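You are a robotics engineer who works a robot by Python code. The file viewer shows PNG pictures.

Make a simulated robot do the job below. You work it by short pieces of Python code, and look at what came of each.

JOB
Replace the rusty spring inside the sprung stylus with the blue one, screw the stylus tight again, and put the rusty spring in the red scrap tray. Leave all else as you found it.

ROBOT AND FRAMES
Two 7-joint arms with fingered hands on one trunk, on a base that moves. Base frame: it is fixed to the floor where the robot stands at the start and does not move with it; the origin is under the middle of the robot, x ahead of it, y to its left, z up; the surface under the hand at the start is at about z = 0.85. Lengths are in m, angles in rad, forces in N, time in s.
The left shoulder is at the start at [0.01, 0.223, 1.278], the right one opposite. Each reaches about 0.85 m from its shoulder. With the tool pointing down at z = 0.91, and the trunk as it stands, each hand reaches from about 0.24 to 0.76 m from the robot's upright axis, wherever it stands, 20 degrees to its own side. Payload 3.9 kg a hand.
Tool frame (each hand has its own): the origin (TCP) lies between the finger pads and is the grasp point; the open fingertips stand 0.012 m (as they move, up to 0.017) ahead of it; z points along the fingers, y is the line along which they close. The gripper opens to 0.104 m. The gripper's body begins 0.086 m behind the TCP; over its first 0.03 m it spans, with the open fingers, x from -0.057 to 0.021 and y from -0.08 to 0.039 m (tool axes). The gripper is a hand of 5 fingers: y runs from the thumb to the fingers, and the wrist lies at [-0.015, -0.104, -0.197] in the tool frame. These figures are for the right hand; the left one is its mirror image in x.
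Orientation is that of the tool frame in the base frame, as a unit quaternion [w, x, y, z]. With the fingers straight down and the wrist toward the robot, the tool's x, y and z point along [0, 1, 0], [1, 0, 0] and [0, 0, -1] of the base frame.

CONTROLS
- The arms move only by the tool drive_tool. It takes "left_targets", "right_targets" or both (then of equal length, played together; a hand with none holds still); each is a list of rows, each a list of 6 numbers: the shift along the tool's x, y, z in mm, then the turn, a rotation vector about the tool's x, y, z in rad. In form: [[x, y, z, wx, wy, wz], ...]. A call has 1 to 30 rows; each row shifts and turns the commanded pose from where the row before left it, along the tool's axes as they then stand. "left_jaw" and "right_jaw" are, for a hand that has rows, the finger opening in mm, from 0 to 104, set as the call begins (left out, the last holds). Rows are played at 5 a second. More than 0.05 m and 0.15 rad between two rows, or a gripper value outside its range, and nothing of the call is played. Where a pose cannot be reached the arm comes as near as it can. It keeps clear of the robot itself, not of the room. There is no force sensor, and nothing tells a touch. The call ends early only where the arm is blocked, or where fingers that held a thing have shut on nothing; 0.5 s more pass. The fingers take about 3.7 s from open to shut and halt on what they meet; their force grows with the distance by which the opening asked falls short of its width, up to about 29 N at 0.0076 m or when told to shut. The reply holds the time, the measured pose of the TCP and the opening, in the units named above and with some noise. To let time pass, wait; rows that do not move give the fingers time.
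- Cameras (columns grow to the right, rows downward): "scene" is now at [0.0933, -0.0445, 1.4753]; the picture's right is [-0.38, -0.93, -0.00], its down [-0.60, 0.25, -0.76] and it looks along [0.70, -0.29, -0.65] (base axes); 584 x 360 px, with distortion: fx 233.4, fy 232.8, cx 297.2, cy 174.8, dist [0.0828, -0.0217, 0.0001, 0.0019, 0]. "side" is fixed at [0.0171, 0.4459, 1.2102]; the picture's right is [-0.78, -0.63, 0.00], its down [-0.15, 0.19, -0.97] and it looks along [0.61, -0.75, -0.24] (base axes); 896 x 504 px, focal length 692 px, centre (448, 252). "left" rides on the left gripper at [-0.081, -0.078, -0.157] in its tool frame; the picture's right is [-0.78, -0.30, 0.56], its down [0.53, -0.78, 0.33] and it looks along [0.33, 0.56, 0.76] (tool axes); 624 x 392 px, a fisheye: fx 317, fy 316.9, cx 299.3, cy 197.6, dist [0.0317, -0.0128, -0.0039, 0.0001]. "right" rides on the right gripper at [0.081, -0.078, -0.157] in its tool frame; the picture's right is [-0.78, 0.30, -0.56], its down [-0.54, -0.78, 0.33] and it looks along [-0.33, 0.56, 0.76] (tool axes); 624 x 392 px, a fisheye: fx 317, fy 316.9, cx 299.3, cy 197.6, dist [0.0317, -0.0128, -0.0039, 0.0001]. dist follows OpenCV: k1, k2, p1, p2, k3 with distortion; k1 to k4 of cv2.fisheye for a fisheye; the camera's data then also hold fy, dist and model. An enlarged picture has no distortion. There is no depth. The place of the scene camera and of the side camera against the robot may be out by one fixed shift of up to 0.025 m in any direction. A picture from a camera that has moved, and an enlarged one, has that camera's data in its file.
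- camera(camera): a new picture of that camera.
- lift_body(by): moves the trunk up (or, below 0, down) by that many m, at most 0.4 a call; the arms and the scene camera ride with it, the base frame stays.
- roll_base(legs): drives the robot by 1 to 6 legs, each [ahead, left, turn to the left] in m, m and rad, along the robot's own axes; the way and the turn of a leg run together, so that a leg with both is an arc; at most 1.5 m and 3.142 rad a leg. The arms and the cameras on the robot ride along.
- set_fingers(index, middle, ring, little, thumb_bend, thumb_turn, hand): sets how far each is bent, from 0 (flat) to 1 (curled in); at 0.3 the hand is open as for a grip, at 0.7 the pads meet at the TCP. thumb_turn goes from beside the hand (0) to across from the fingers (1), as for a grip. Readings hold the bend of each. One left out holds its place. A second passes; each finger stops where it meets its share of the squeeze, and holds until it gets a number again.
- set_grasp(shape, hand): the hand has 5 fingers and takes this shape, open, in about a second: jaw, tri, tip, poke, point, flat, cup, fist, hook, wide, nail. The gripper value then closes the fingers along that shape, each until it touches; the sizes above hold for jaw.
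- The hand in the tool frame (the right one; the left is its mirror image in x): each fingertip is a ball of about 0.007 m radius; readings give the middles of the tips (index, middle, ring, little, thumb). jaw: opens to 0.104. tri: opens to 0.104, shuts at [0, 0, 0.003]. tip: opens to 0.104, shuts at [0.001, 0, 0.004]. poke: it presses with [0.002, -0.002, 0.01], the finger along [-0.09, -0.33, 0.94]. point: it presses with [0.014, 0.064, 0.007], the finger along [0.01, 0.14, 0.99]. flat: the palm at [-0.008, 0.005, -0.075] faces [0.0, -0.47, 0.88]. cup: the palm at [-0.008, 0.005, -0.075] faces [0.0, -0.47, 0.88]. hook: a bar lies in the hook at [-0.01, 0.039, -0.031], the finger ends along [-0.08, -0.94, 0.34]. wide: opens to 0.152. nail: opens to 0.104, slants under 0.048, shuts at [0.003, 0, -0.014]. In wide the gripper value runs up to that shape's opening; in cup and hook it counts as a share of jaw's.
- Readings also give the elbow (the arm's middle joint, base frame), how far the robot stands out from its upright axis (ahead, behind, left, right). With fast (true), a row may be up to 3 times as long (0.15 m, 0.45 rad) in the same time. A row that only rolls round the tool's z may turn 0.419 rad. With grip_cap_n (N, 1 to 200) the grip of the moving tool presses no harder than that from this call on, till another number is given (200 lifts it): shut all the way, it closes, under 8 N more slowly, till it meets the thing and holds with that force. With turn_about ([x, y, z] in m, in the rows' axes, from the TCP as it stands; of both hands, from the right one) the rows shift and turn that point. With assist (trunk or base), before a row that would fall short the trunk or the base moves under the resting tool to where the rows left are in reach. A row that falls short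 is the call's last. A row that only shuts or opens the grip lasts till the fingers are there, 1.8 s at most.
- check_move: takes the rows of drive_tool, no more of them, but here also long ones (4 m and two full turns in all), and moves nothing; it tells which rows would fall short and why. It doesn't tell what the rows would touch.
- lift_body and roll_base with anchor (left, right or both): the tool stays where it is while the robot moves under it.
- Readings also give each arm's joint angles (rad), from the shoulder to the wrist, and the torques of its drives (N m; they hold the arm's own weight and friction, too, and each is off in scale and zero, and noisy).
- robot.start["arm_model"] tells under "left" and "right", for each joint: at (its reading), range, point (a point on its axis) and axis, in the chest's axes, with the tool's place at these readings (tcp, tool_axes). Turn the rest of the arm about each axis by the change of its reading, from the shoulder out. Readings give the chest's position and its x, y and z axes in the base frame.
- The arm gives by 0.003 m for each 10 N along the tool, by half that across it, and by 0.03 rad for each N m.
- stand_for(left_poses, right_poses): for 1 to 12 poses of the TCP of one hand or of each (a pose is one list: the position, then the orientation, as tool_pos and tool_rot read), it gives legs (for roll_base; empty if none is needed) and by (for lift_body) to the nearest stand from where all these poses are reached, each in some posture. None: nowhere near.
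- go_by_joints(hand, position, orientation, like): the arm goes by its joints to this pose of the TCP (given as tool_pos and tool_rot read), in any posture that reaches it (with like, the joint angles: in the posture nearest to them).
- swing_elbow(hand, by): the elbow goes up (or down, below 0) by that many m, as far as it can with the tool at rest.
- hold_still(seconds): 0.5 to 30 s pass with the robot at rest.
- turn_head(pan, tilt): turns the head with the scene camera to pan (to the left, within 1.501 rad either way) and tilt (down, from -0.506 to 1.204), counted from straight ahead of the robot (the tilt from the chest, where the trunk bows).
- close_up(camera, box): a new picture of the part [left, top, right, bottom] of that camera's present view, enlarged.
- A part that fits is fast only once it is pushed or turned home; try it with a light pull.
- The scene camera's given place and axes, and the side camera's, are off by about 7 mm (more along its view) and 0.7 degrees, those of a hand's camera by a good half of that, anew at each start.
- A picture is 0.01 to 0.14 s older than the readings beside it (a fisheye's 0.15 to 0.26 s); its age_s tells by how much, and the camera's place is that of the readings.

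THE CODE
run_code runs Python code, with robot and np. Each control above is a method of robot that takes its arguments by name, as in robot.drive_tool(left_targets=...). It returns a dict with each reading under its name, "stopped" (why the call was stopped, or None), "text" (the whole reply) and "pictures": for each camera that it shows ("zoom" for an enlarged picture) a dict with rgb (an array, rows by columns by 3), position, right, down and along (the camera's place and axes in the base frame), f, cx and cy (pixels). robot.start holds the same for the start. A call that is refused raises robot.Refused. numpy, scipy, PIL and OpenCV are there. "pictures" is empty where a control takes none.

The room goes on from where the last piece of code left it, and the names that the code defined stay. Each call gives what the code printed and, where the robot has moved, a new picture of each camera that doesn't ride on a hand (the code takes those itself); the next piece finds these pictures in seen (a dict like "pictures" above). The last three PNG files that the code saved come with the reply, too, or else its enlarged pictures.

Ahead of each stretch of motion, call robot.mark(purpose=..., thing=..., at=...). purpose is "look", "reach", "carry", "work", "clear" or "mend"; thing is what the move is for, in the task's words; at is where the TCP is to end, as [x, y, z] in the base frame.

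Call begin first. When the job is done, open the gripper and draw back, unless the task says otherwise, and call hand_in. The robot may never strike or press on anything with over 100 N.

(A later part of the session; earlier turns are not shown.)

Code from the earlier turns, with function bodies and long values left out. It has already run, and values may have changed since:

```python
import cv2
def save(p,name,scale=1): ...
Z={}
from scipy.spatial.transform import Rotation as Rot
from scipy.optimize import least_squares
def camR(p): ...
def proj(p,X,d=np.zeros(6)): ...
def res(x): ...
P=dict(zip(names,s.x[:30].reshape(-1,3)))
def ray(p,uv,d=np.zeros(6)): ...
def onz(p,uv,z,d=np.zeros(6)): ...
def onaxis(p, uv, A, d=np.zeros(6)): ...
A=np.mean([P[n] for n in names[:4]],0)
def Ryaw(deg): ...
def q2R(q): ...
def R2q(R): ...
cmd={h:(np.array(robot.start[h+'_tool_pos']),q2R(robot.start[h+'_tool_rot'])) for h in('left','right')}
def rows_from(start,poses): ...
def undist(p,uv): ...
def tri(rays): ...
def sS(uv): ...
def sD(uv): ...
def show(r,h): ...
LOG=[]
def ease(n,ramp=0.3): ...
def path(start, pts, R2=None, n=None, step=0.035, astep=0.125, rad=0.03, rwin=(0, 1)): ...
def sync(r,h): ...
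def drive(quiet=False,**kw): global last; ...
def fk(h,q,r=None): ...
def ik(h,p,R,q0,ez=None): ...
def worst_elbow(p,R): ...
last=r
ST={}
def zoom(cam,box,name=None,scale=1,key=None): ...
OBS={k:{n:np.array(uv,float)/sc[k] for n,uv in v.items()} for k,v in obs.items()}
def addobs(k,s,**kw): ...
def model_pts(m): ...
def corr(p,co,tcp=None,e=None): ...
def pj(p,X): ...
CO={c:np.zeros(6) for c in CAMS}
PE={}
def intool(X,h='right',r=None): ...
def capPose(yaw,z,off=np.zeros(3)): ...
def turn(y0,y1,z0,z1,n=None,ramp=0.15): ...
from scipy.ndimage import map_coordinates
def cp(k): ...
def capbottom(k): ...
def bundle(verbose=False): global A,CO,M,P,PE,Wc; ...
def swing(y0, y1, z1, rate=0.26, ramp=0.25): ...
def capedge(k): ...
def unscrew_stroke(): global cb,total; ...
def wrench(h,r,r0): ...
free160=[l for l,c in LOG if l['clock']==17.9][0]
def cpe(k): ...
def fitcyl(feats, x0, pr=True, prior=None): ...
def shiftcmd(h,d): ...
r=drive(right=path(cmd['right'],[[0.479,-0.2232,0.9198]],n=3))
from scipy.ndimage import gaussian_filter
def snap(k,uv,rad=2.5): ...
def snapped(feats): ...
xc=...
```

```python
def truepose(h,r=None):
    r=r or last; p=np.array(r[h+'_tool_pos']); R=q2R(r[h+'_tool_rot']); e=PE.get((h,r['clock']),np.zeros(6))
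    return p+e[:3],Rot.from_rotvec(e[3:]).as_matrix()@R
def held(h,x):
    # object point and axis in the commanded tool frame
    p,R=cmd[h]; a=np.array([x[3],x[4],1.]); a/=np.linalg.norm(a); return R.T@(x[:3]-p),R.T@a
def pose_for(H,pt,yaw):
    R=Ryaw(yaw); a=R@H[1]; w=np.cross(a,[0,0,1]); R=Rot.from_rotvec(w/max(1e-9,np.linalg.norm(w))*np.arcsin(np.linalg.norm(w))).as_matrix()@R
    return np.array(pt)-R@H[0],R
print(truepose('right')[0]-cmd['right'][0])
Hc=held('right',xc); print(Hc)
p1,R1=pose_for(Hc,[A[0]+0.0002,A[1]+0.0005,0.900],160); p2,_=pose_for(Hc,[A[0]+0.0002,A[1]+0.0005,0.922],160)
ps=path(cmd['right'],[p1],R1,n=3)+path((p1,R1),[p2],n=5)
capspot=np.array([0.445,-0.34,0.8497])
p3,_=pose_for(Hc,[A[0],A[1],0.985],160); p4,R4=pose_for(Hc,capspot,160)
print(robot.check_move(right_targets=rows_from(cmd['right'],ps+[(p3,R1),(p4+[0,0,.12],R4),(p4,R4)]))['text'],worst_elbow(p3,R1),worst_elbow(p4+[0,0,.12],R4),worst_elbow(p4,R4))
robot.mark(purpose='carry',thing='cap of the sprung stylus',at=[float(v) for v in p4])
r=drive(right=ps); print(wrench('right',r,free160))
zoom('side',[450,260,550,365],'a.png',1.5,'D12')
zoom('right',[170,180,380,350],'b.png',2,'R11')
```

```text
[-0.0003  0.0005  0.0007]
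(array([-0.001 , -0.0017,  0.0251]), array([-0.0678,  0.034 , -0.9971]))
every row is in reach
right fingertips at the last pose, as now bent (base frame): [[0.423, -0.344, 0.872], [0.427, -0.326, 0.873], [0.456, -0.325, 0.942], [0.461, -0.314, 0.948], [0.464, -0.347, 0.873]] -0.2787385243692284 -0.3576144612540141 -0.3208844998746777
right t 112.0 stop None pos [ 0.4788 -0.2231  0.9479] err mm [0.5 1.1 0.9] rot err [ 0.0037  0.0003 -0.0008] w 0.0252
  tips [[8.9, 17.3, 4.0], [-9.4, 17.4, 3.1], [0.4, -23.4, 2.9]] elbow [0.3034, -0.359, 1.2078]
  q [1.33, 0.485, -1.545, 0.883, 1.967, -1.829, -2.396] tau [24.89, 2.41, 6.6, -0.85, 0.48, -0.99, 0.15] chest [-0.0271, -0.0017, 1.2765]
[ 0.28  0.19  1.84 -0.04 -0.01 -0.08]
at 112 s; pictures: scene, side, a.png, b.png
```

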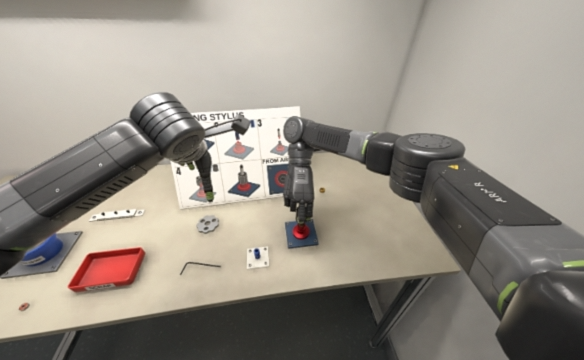

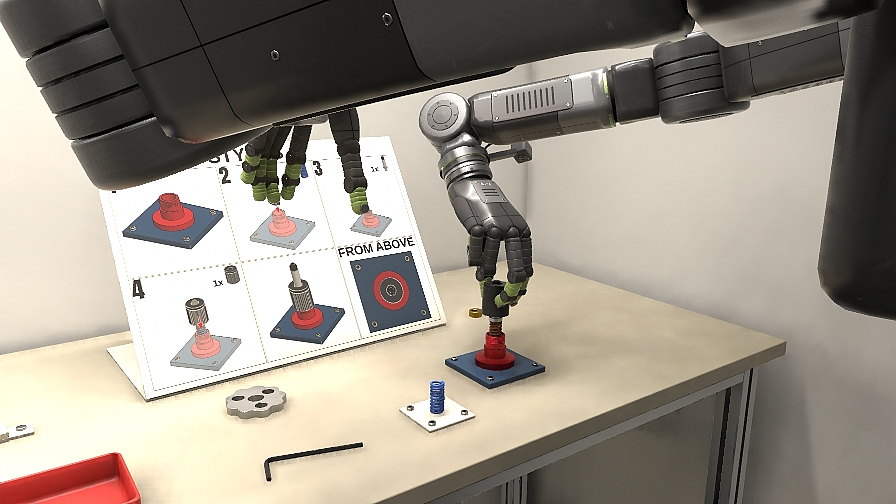

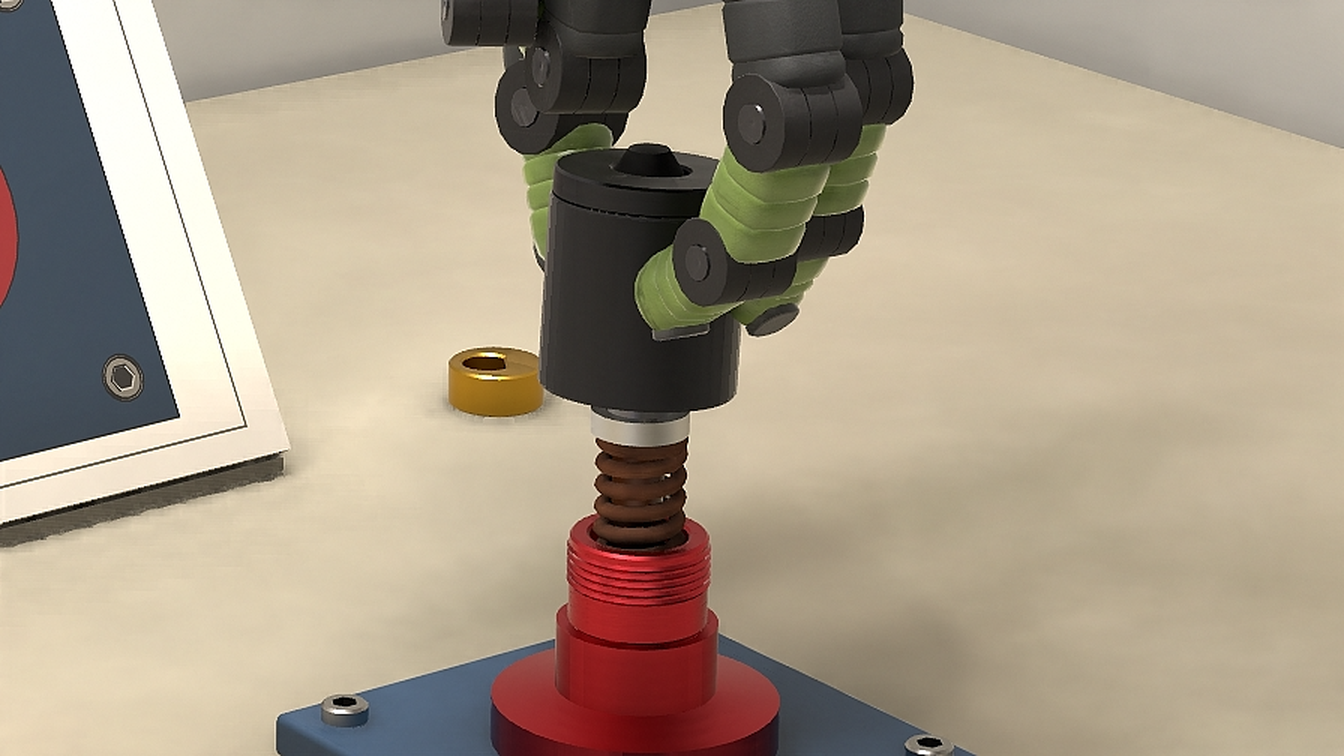

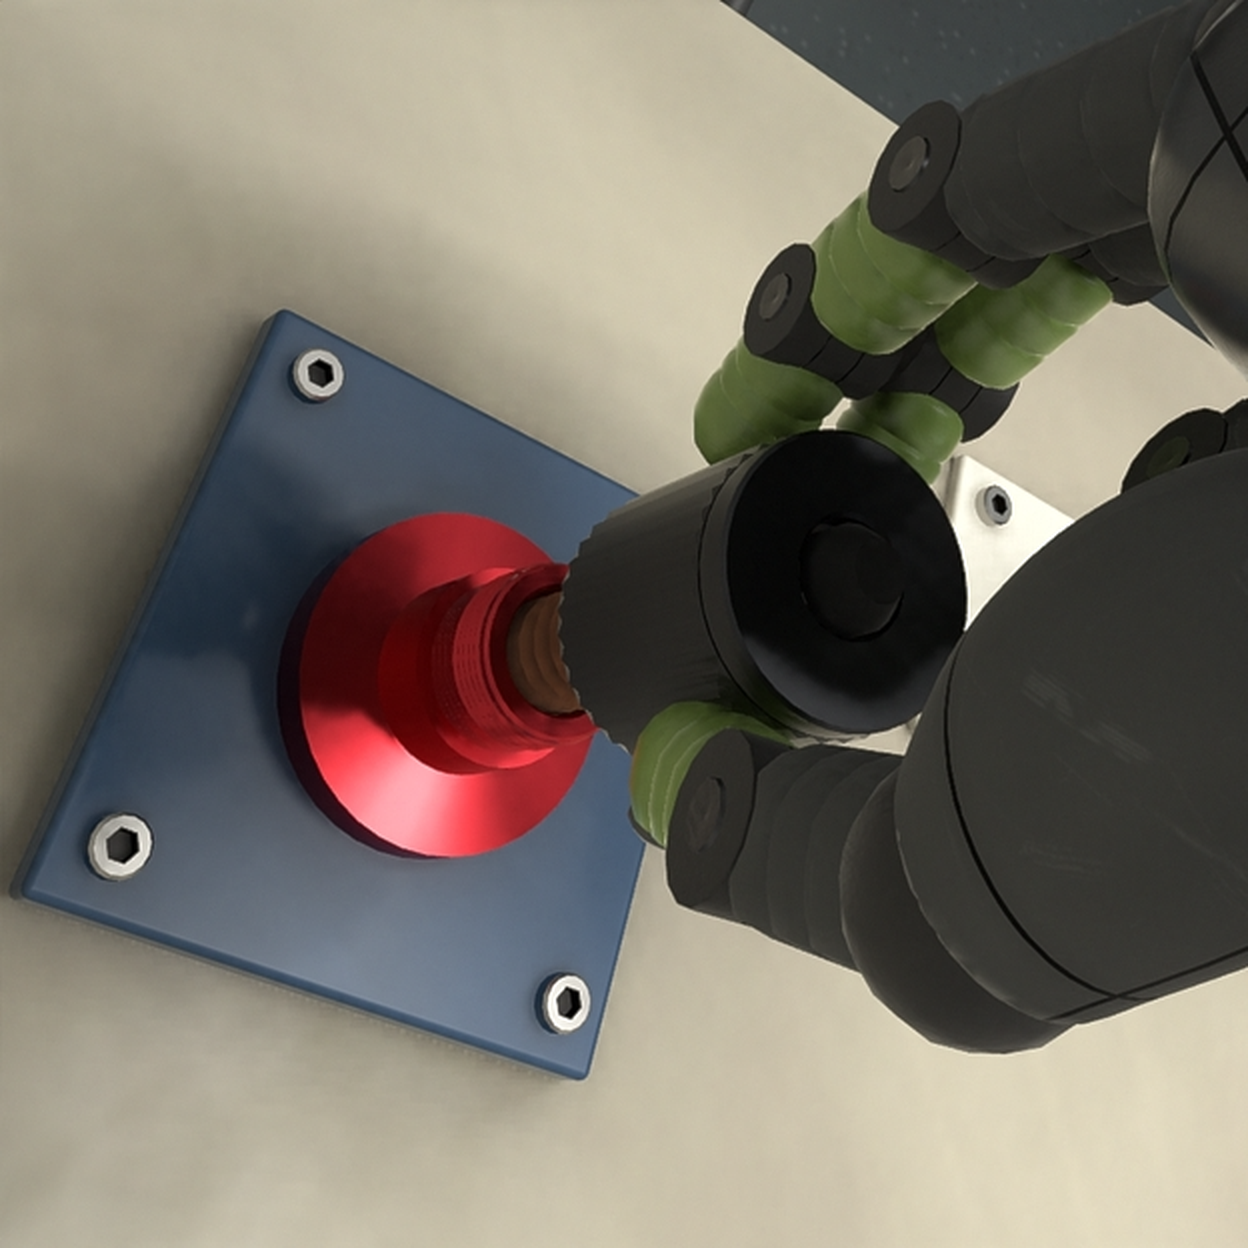

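```python
addobs('R11',2,B2=(321,373),B3=(123,845),B4=(568,1003),W2=(998,504)); bundle()
xc=fitcyl(snapped([('D12',1.5,'s',0,.0169,[(544,290),(541,340),(739,340),(737,380)]),('D12',1.5,'c',0,.0168,[(555,394),(575,402),(700,408),(725,401)]),('D12',1.5,'c',.0372,.0164,[(565,158),(590,151),(690,155),(705,159)]),
 ('R11',2,'s',0,.0169,[(650,491),(690,473)]),('R11',2,'c',0,.0168,[(558,620),(566,575),(597,526),(578,695),(605,732)]),('R11',2,'c',.0372,.0164,[(830,431),(890,448),(930,485),(962,570),(966,600),(875,732),(900,723)])]),[.48,-.2227,.92,0,0])
Hc=held('right',xc); print(Hc,truepose('right')[0]-cmd['right'][0])
p4,R4=pose_for(Hc,capspot+[0,0,0.004],160)
p0=cmd['right'][0]
up=path(cmd['right'],[p0+[0,0,0.075],[p4[0],p4[1],p0[2]+0.055],p4],R4,n=18,rad=0.025,rwin=(0.25,0.8))
for p,R in up: print(p+R@Hc[0])
r=drive(right=up)
zoom('side',[520,290,620,375],'a.png',1.5,'D13')
zoom('right',[170,180,380,350],'b.png',1.5,'R12')
zoom('side',[450,270,550,375],'c.png',1.5,'D14')
```

```text
{('right', 30.4): [0.6, 0.9, 0.6, 0.3, -0.3, -2.3], ('right', 109.1): [-0.2, -0.1, -1.0, 0.1, -0.2, 2.2], ('right', 110.0): [-0.1, -0.1, -0.2, -0.1, -0.3, 2.7], ('right', 112.0): [-0.5, -0.5, -0.6, 0.6, -0.0, 2.2]}
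cost 82.6 M [ 0.4799 -0.2224  0.8607 -0.2562  0.036   0.4549 -0.0814  0.8566 -0.2568  0.021   0.9636  0.4551 -0.0814  0.8871] sd [0.0002 0.0002 0.0006]
fit [ 0.4807 -0.2217  0.9227] tilt deg [ 0.8 -4.4] res [-0.1  0.   0.   0.   0.1  0.2  0.3  0.2  0.3  0.3  0.3  0.3 -0.   0.  -0.3 -0.1 -0.  -0.3 -0.3 -0.1 -0.2 -0.3 -0.3 -0.3  0.  -0. ]
(array([-0.0015, -0.0022,  0.0244]), array([-0.0003, -0.005 , -1.    ])) [-0.      0.0006  0.0003]
[ 0.4807 -0.2217  0.9249]
[ 0.4807 -0.2217  0.9315]
[ 0.4807 -0.2217  0.9425]
[ 0.4807 -0.2217  0.9579]
[ 0.4805 -0.2222  0.9776]
[ 0.4757 -0.2378  0.9923]
[ 0.4688 -0.2606  0.9911]
[ 0.4619 -0.2832  0.9872]
[ 0.4551 -0.3059  0.9834]
[ 0.4485 -0.3275  0.9764]
[ 0.4453 -0.3382  0.9559]
[ 0.445  -0.3398  0.9323]
[ 0.445  -0.34    0.9086]
[ 0.445  -0.34    0.8888]
[ 0.445  -0.34    0.8735]
[ 0.445  -0.34    0.8625]
[ 0.445  -0.34    0.8559]
[ 0.445  -0.34    0.8537]
right t 115.9 stop None pos [ 0.4414 -0.34    0.8788] err mm [-0.9  0.6  0.7] rot err [ 0.0015  0.0048 -0.0036] w 0.0241
  tips [[8.9, 17.3, 4.0], [-9.4, 18.1, 3.4], [-0.9, -23.8, 3.4]] elbow [0.2615, -0.4095, 1.1856]
  q [1.223, 0.672, -1.59, 0.904, 1.85, -1.758, -2.574] tau [22.22, 4.04, 6.01, -1.09, 0.17, -0.94, 0.09] chest [-0.0259, -0.0025, 1.2764]
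at 116 s; pictures: scene, side, a.png, b.png, c.png
```

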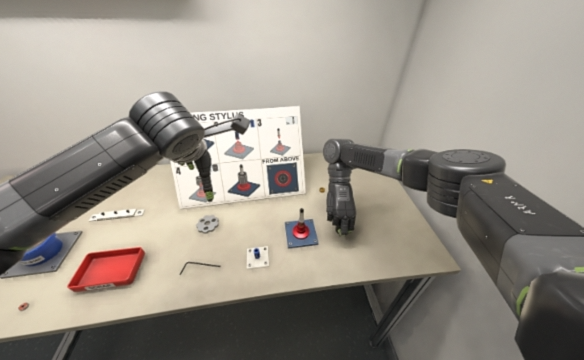

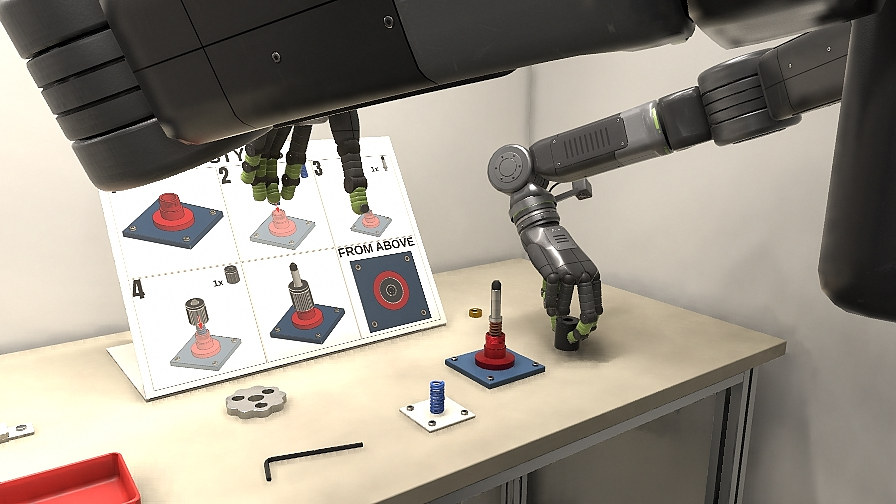

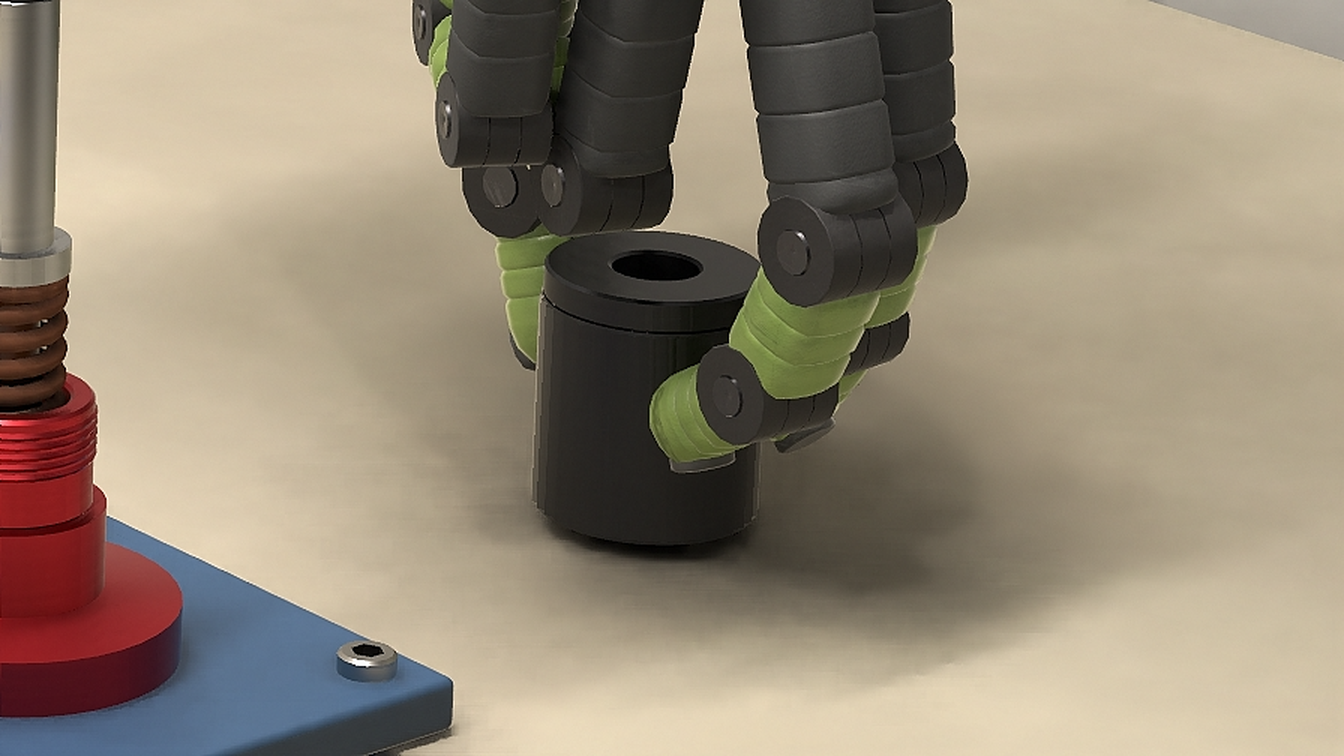

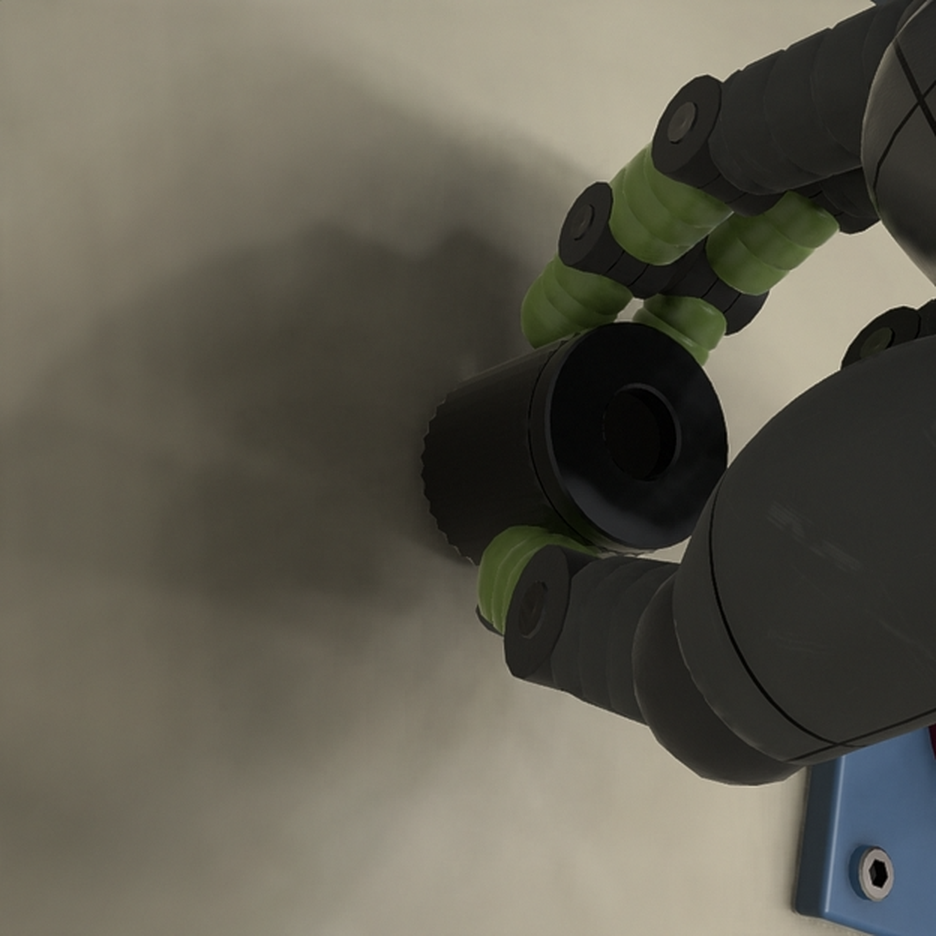

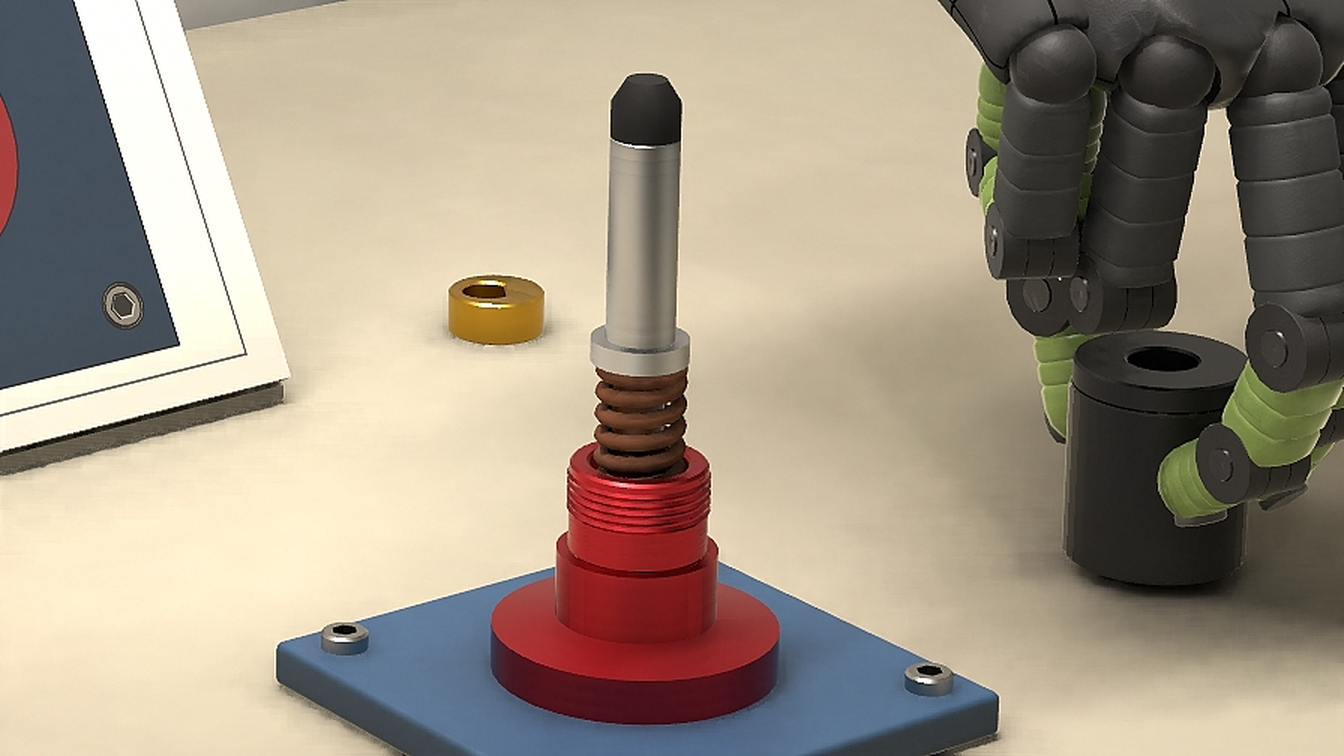

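```python
addobs('R12',1.5,B3=(878,873))
for n,uv in dict(tip=(647,76),colTL=(591,337),colTR=(690,339),colBL=(591,360),colBR=(689,362),sprL=(595,425),sprR=(687,425),hL=(569,461),hR=(709,463),boreL=(588,461),boreR=(690,462),shL=(557,548),shR=(718,550)).items():
    print(n,onaxis(cpe('D14'),np.array(uv)/1.5,A))
r=drive(right=path(cmd['right'],[cmd['right'][0]-[0,0,0.0048]],n=3))
cap_pose=cmd['right']
robot.mark(purpose='clear',thing='cap of the sprung stylus',at=[float(v) for v in cmd['right'][0]])
r=drive(right=[cmd['right']],right_jaw=50)
zoom('side',[520,290,620,375],None,1.5,'D15'); zoom('right',[170,180,380,350],None,1.5,'R13')
Rp=Ryaw(100); pg=np.array([A[0],A[1],0.939])-Rp@np.array([0,0.001,0])
robot.mark(purpose='reach',thing='plunger of the sprung stylus',at=[float(v) for v in pg])
p0=cmd['right'][0]
ps=path(cmd['right'],[[p0[0],p0[1],0.985],[pg[0],pg[1],1.01],pg],Rp,n=20,rad=0.03,rwin=(0.12,0.78))
print(min(worst_elbow(*p) for p in ps),robot.check_move(right_targets=rows_from(cmd['right'],ps))['text'])
for p,R in ps: print(R.T@(P['T']-p))
```

```text
tip [-0.0004  0.9647]
colTL [-0.0087  0.9181]
colTR [0.0081 0.9183]
colBL [-0.0086  0.9139]
colBR [0.0081 0.9141]
sprL [-0.0077  0.9022]
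sprR [0.008  0.9028]
hL [-0.012   0.8955]
hR [0.012 0.896]
boreL [-0.0087  0.8956]
boreR [0.0087 0.8961]
shL [-0.0137  0.8795]
shR [0.014  0.8802]
right t 117.0 stop None pos [ 0.4416 -0.3409  0.8756] err mm [-0.7 -0.3  2.3] rot err [ 0.0043  0.0043 -0.0035] w 0.0252
  tips [[8.9, 17.3, 4.0], [-7.0, 17.5, 3.2], [-0.9, -23.8, 3.4]] elbow [0.2656, -0.4119, 1.1836]
  q [1.216, 0.668, -1.59, 0.897, 1.847, -1.752, -2.578] tau [20.31, 3.72, 5.34, -1.36, 0.23, -0.79, 0.07] chest [-0.0263, -0.0024, 1.2764]
right t 118.7 stop None pos [ 0.4419 -0.3399  0.8752] err mm [-0.4  0.7  1.9] rot err [ 0.0043  0.0043 -0.0035] w 0.0505
  tips [[8.2, 32.2, 5.1], [-8.7, 32.3, 4.5], [-0.3, -32.8, 3.3]] elbow [0.2611, -0.4074, 1.182]
  q [1.215, 0.663, -1.59, 0.89, 1.847, -1.751, -2.581] tau [22.01, 4.14, 5.48, -1.04, 0.25, -1.03, 0.12] chest [-0.026, -0.0025, 1.2764]
-0.3811458196803479 every row is in reach
right fingertips at the last pose, as now bent (base frame): [[0.466, -0.193, 0.935], [0.483, -0.19, 0.935], [0.506, -0.226, 0.995], [0.518, -0.225, 1.001], [0.485, -0.256, 0.936]]
[-0.124   0.0046 -0.0886]
[-0.124   0.0047 -0.0836]
[-0.124   0.0047 -0.0752]
[-0.124   0.0048 -0.0634]
[-0.1236  0.0105 -0.0483]
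[-0.1218  0.0234 -0.0298]
[-0.1184  0.0371 -0.0097]
[-0.1086  0.0482  0.0095]
[-0.0893  0.0525  0.0224]
[-0.0676  0.051   0.0292]
[-0.047   0.0448  0.0334]
[-0.0288  0.0347  0.0374]
[-0.0137  0.0213  0.0411]
[-0.0029  0.0065  0.0346]
[-0.0001  0.0013  0.0174]
[-0.      0.001   0.0023]
[-0.      0.001  -0.0095]
[-0.      0.001  -0.0179]
[-0.      0.001  -0.0229]
[-0.      0.001  -0.0246]
at 119 s; pictures: scene, side, 128_zoom.png, 129_zoom.png
```

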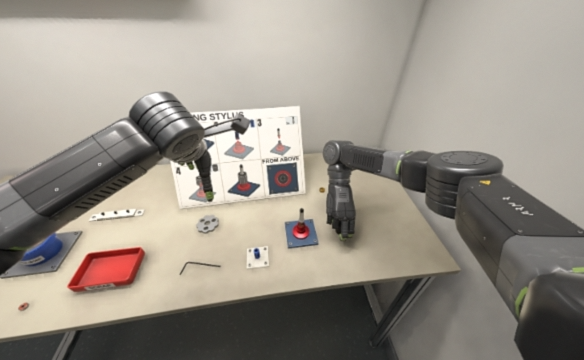

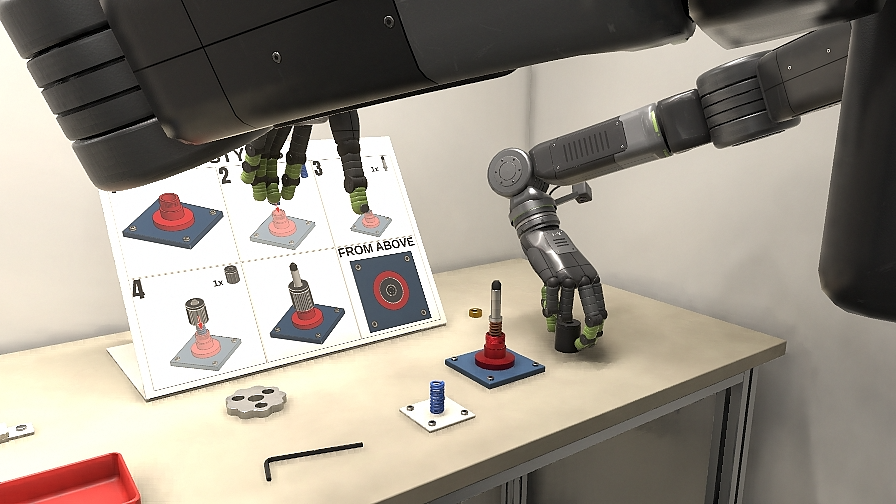

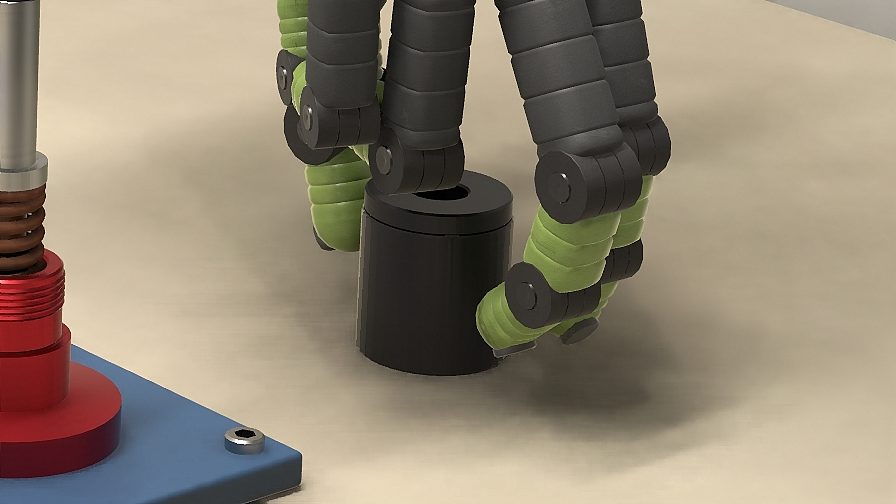

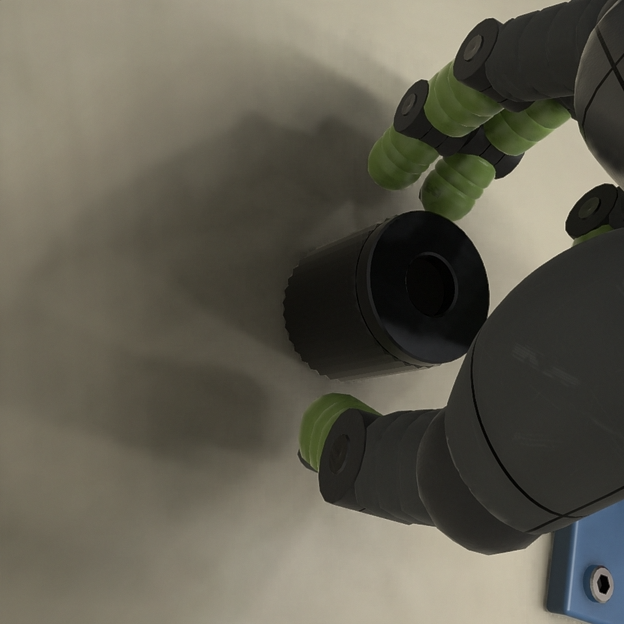

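```python
addobs('R13',1,B3=(603.5,583),right0=(390,165),right1=(444,197))
r=drive(right=ps)
zoom('side',[450,270,550,375],'a.png',1.5,'D16')
zoom('right',[170,180,380,350],'b.png',2,'R14')
zoom('scene',[280,190,360,250],'c.png',2,'S6')
```

```text
right t 123.2 stop None pos [ 0.4799 -0.2228  0.9393] err mm [-0.2  0.6  0.3] rot err [0.0016 0.0042 0.0037] w 0.0505
  tips [[8.2, 32.2, 5.1], [-8.7, 32.3, 4.5], [-0.3, -32.8, 3.3]] elbow [0.2412, -0.4434, 1.2051]
  q [1.258, 0.801, -1.499, 1.283, 2.063, -1.218, -1.445] tau [20.94, 3.94, 8.27, -0.68, 0.48, 0.12, 0.18] chest [-0.0261, -0.0024, 1.2764]
at 123 s; pictures: scene, side, a.png, b.png, c.png
```

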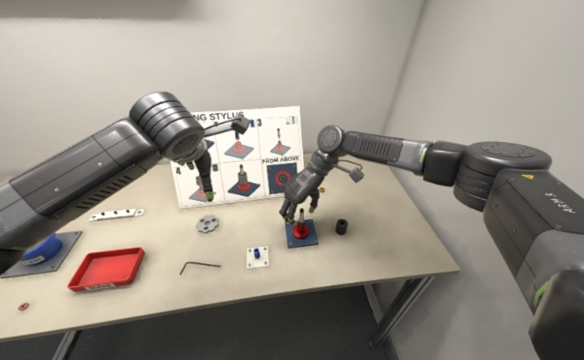

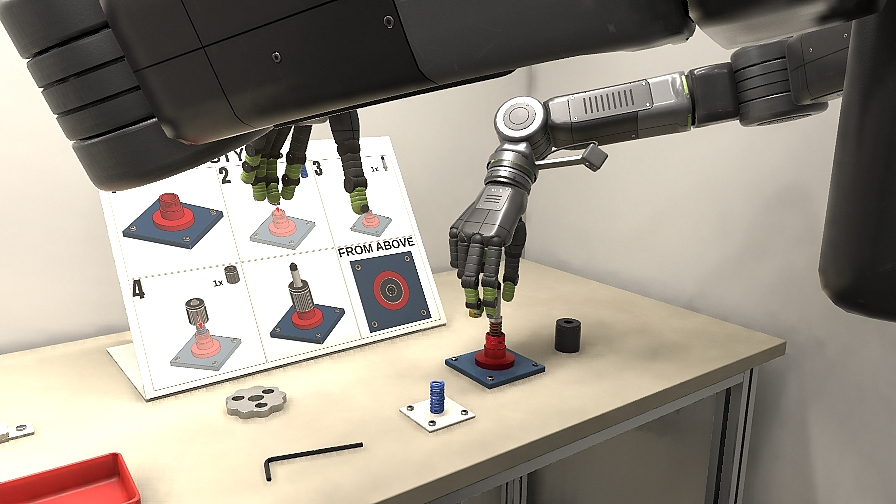

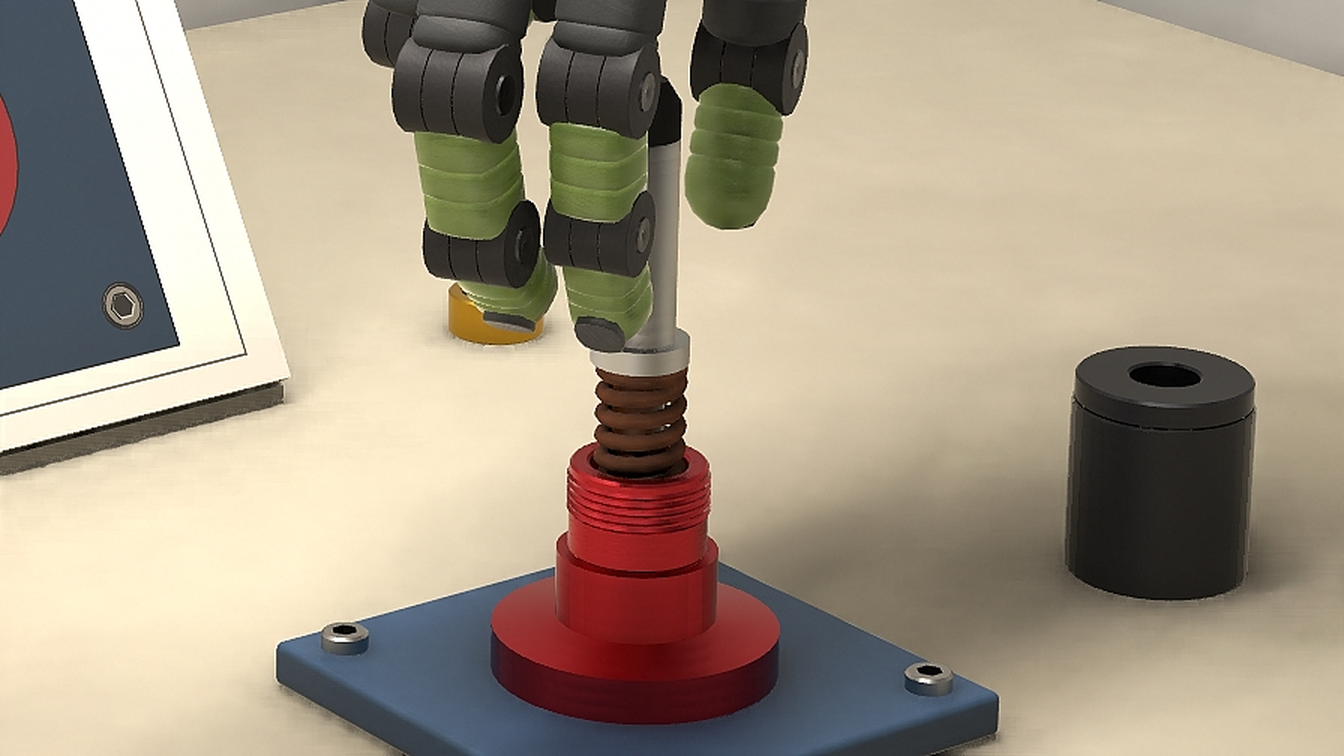

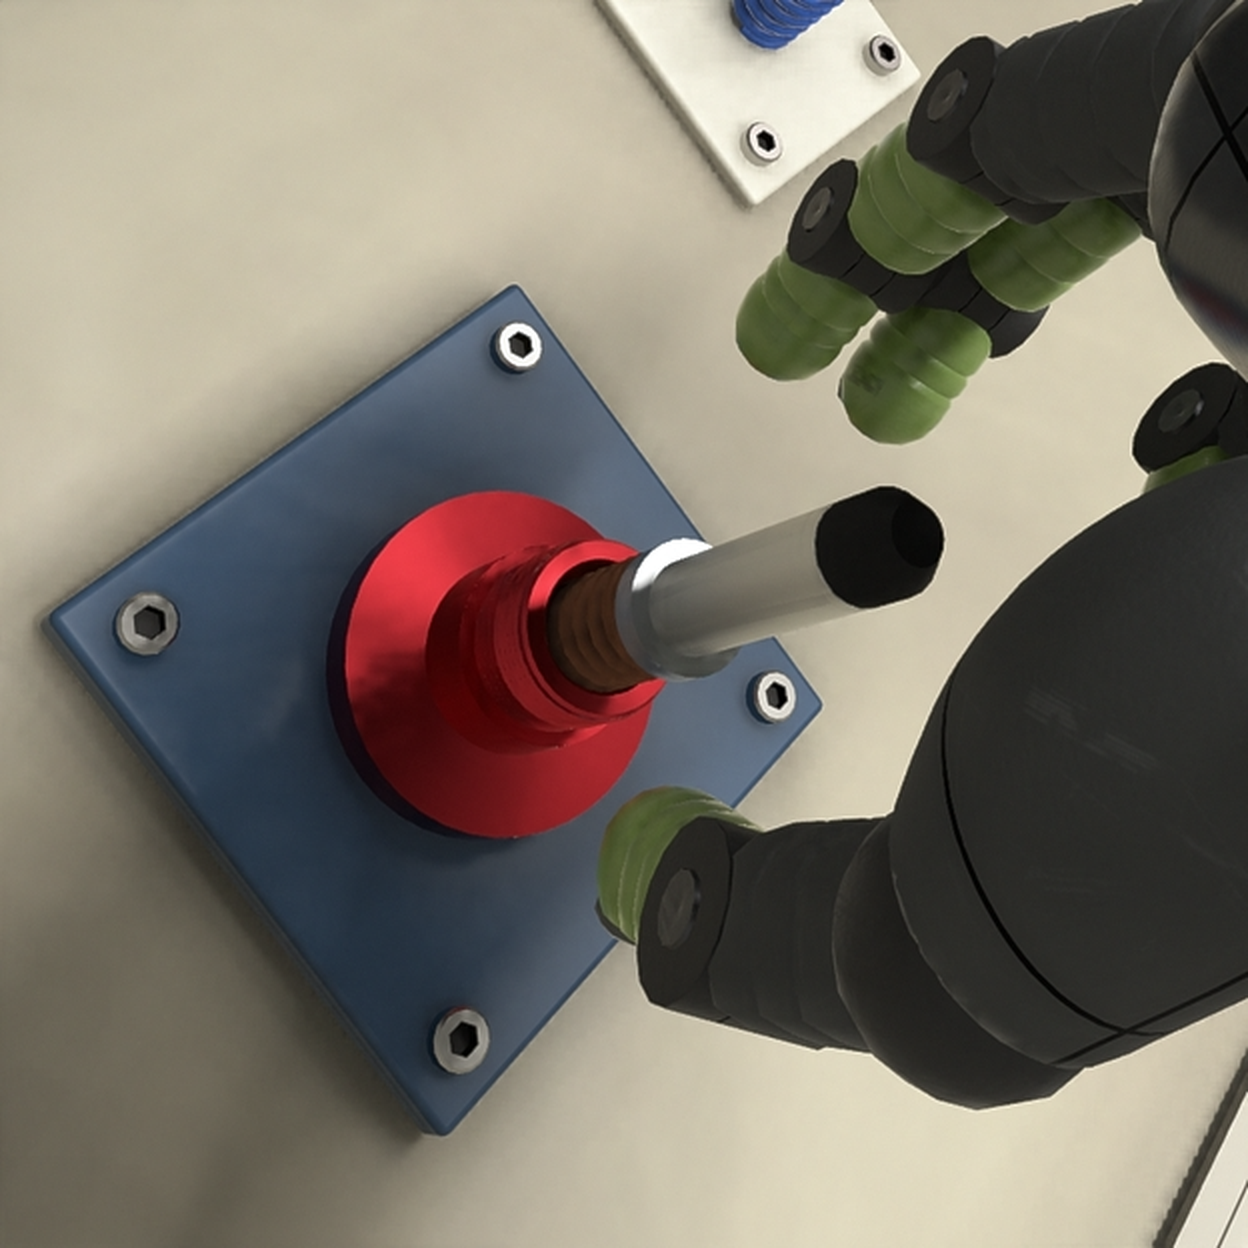

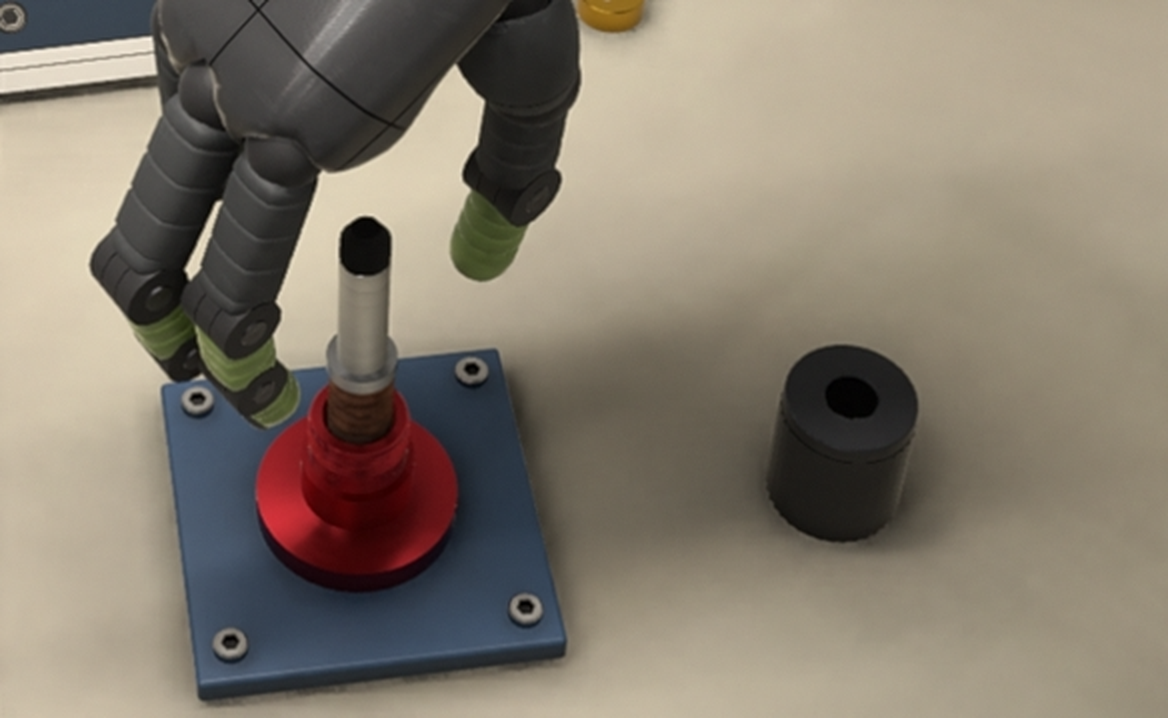

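```python
def autoscrews(k,thr=0.8):
    p=cp(k); im=p['rgb'].astype(np.float32).mean(-1); found={}
    gg=np.arange(-80,81)*0.0001; GX,GY=np.meshgrid(gg,gg); tt=np.arange(-33,34)*0.1; rr=np.hypot(*np.meshgrid(tt,tt))
    tpl=gaussian_filter((rr>1.95).astype(np.float32),2); mask=(rr<3.3).astype(np.float32)
    for n in['B1','B2','B3','B4','W1','W2','W3','W4']:
        if (P[n]-p['position'])@p['along']<0.02: continue
        uv=pj(p,P[n]); H,W=im.shape
        if not(8<uv[0]<W-8 and 8<uv[1]<H-8): continue
        X=P[n]+np.stack([GX,GY,0*GX],-1); U=pj(p,X); w=map_coordinates(im,[U[...,1]-.5,U[...,0]-.5],order=1,mode='nearest').astype(np.float32)
        c=np.nan_to_num(cv2.matchTemplate(w,tpl,cv2.TM_CCOEFF_NORMED,mask=mask),nan=0,posinf=0,neginf=0); i,j=np.unravel_index(c.argmax(),c.shape)
        if c[i,j]>thr and w[i:i+67,j:j+67].std()>12: found[n]=U[i+33,j+33]
    OBS.setdefault(k,{}).update(found)
    if not OBS[k]: del OBS[k]
    print(k,{n:v.round(1).tolist() for n,v in found.items()})
autoscrews('R14'); autoscrews('D16'); autoscrews('S6'); addobs('R14',2,right0=(785,330),right1=(892,391)); addobs('D16',1.5,right4=(729,186)); addobs('S6',2,right4=(482,248)); bundle()
xp=fitcyl(snapped([('D14',1.5,'s',0,.006,[(610,160),(607,320),(680,160),(676,320)]),('D14',1.5,'c',0,.006,[(645,146)]),('R14',2,'s',0,.006,[(730,540),(810,512),(760,640),(845,612)]),('R14',2,'c',0,.006,[(815,545),(830,590)])]),[.48,-.2227,.9535,0,0])
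tp,tR=truepose('right'); print('plunger in tool',tR.T@(xp[:3]+np.array([xp[3],xp[4],1])*(0.935-xp[2])-tp)*1000)
xcap=fitcyl(snapped([('D16',1.5,'s',0,.0169,[(1071,430),(1066,550),(1255,430),(1249,555)]),('D16',1.5,'c',0,.0168,[(1100,590),(1160,599),(1220,592)]),('D16',1.5,'c',.0372,.0164,[(1110,351),(1160,346),(1220,356)]),
('R13',1,'s',0,.0169,[(330,243),(360,229),(360,377),(400,372)]),('R13',1,'c',0,.0168,[(283,310),(289,280),(296,350)]),('R13',1,'c',.0372,.0164,[(420,211),(470,238),(487,280),(488,310)])]),[.445,-.34,.85,0,0])
```

```text
R14 {'B1': [260.3, 172.4], 'B2': [75.5, 310.7], 'B3': [231.7, 519.7], 'B4': [388.6, 347.8], 'W3': [383.0, 70.5], 'W4': [443.5, 26.3]}
D16 {'B2': [619.8, 447.1], 'B4': [229.8, 419.9]}
S6 {'B1': [115.2, 320.9], 'B2': [262.8, 303.3], 'B3': [236.0, 184.5], 'B4': [98.8, 199.3]}
{('right', 115.9): [0.3, 0.8, 0.9, 0.7, -0.5, 0.3], ('right', 118.7): [-0.0, -0.1, -0.1, -0.1, 0.1, -0.1], ('right', 123.2): [-0.7, -0.7, -0.4, -0.4, 0.3, 2.4], ('scene', 123.2): [0.0, -0.0, -0.1, -0.1, 0.3, 0.3]}
cost 109.1 M [ 0.48   -0.2224  0.8606 -0.257   0.0361  0.455  -0.081   0.8565 -0.2575  0.0211  0.9638  0.4551 -0.081   0.887 ] sd [0.0002 0.0002 0.0005]
fit [ 0.4808 -0.223   0.954 ] tilt deg [-0.2  0.2] res [ 0. -0. -0. -0. -0.  0. -0.  0. -0.  0.  0.]
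plunger in tool [-1.6889  0.0605  3.9262]
fit [ 0.444  -0.3405  0.8504] tilt deg [-0.9  1.5] res [ 0.  -0.1  0.  -0.4  0.1  0.1  0.2  0.2  0.1  0.2 -0.  -0.1 -0.7  0.  -0.3  0.  -0.   0.  -0.1 -0.1 -0.2]
at 123 s; pictures: none, as the robot has not moved
```

```python
p,R=cmd['right']; pg=p+R@np.array([-0.0014,-0.0006,0])
r=drive(right=path(cmd['right'],[pg],n=3)+[(pg,R)]*10,right_jaw=0,grip_cap_n=8)
zoom('side',[450,270,550,375],'a.png',1.5,'D17')
zoom('right',[170,180,380,350],'b.png',2,'R15')
zoom('scene',[275,192,335,250],'c.png',2,'S7')
```

```text
right t 127.9 stop None pos [ 0.4811 -0.2241  0.9381] err mm [-0.5 -0.3 -0.9] rot err [0.0016 0.0042 0.0037] w 0.0045
  tips [[8.9, 3.7, 4.0], [-8.8, 9.8, 3.8], [-0.3, -10.2, 1.8]] elbow [0.2408, -0.4477, 1.2021]
  q [1.258, 0.798, -1.497, 1.274, 2.063, -1.222, -1.449] tau [21.22, 3.73, 7.6, -0.76, 0.56, -0.02, 0.09] chest [-0.0262, -0.0025, 1.2764]
at 128 s; pictures: scene, side, a.png, b.png, c.png
```

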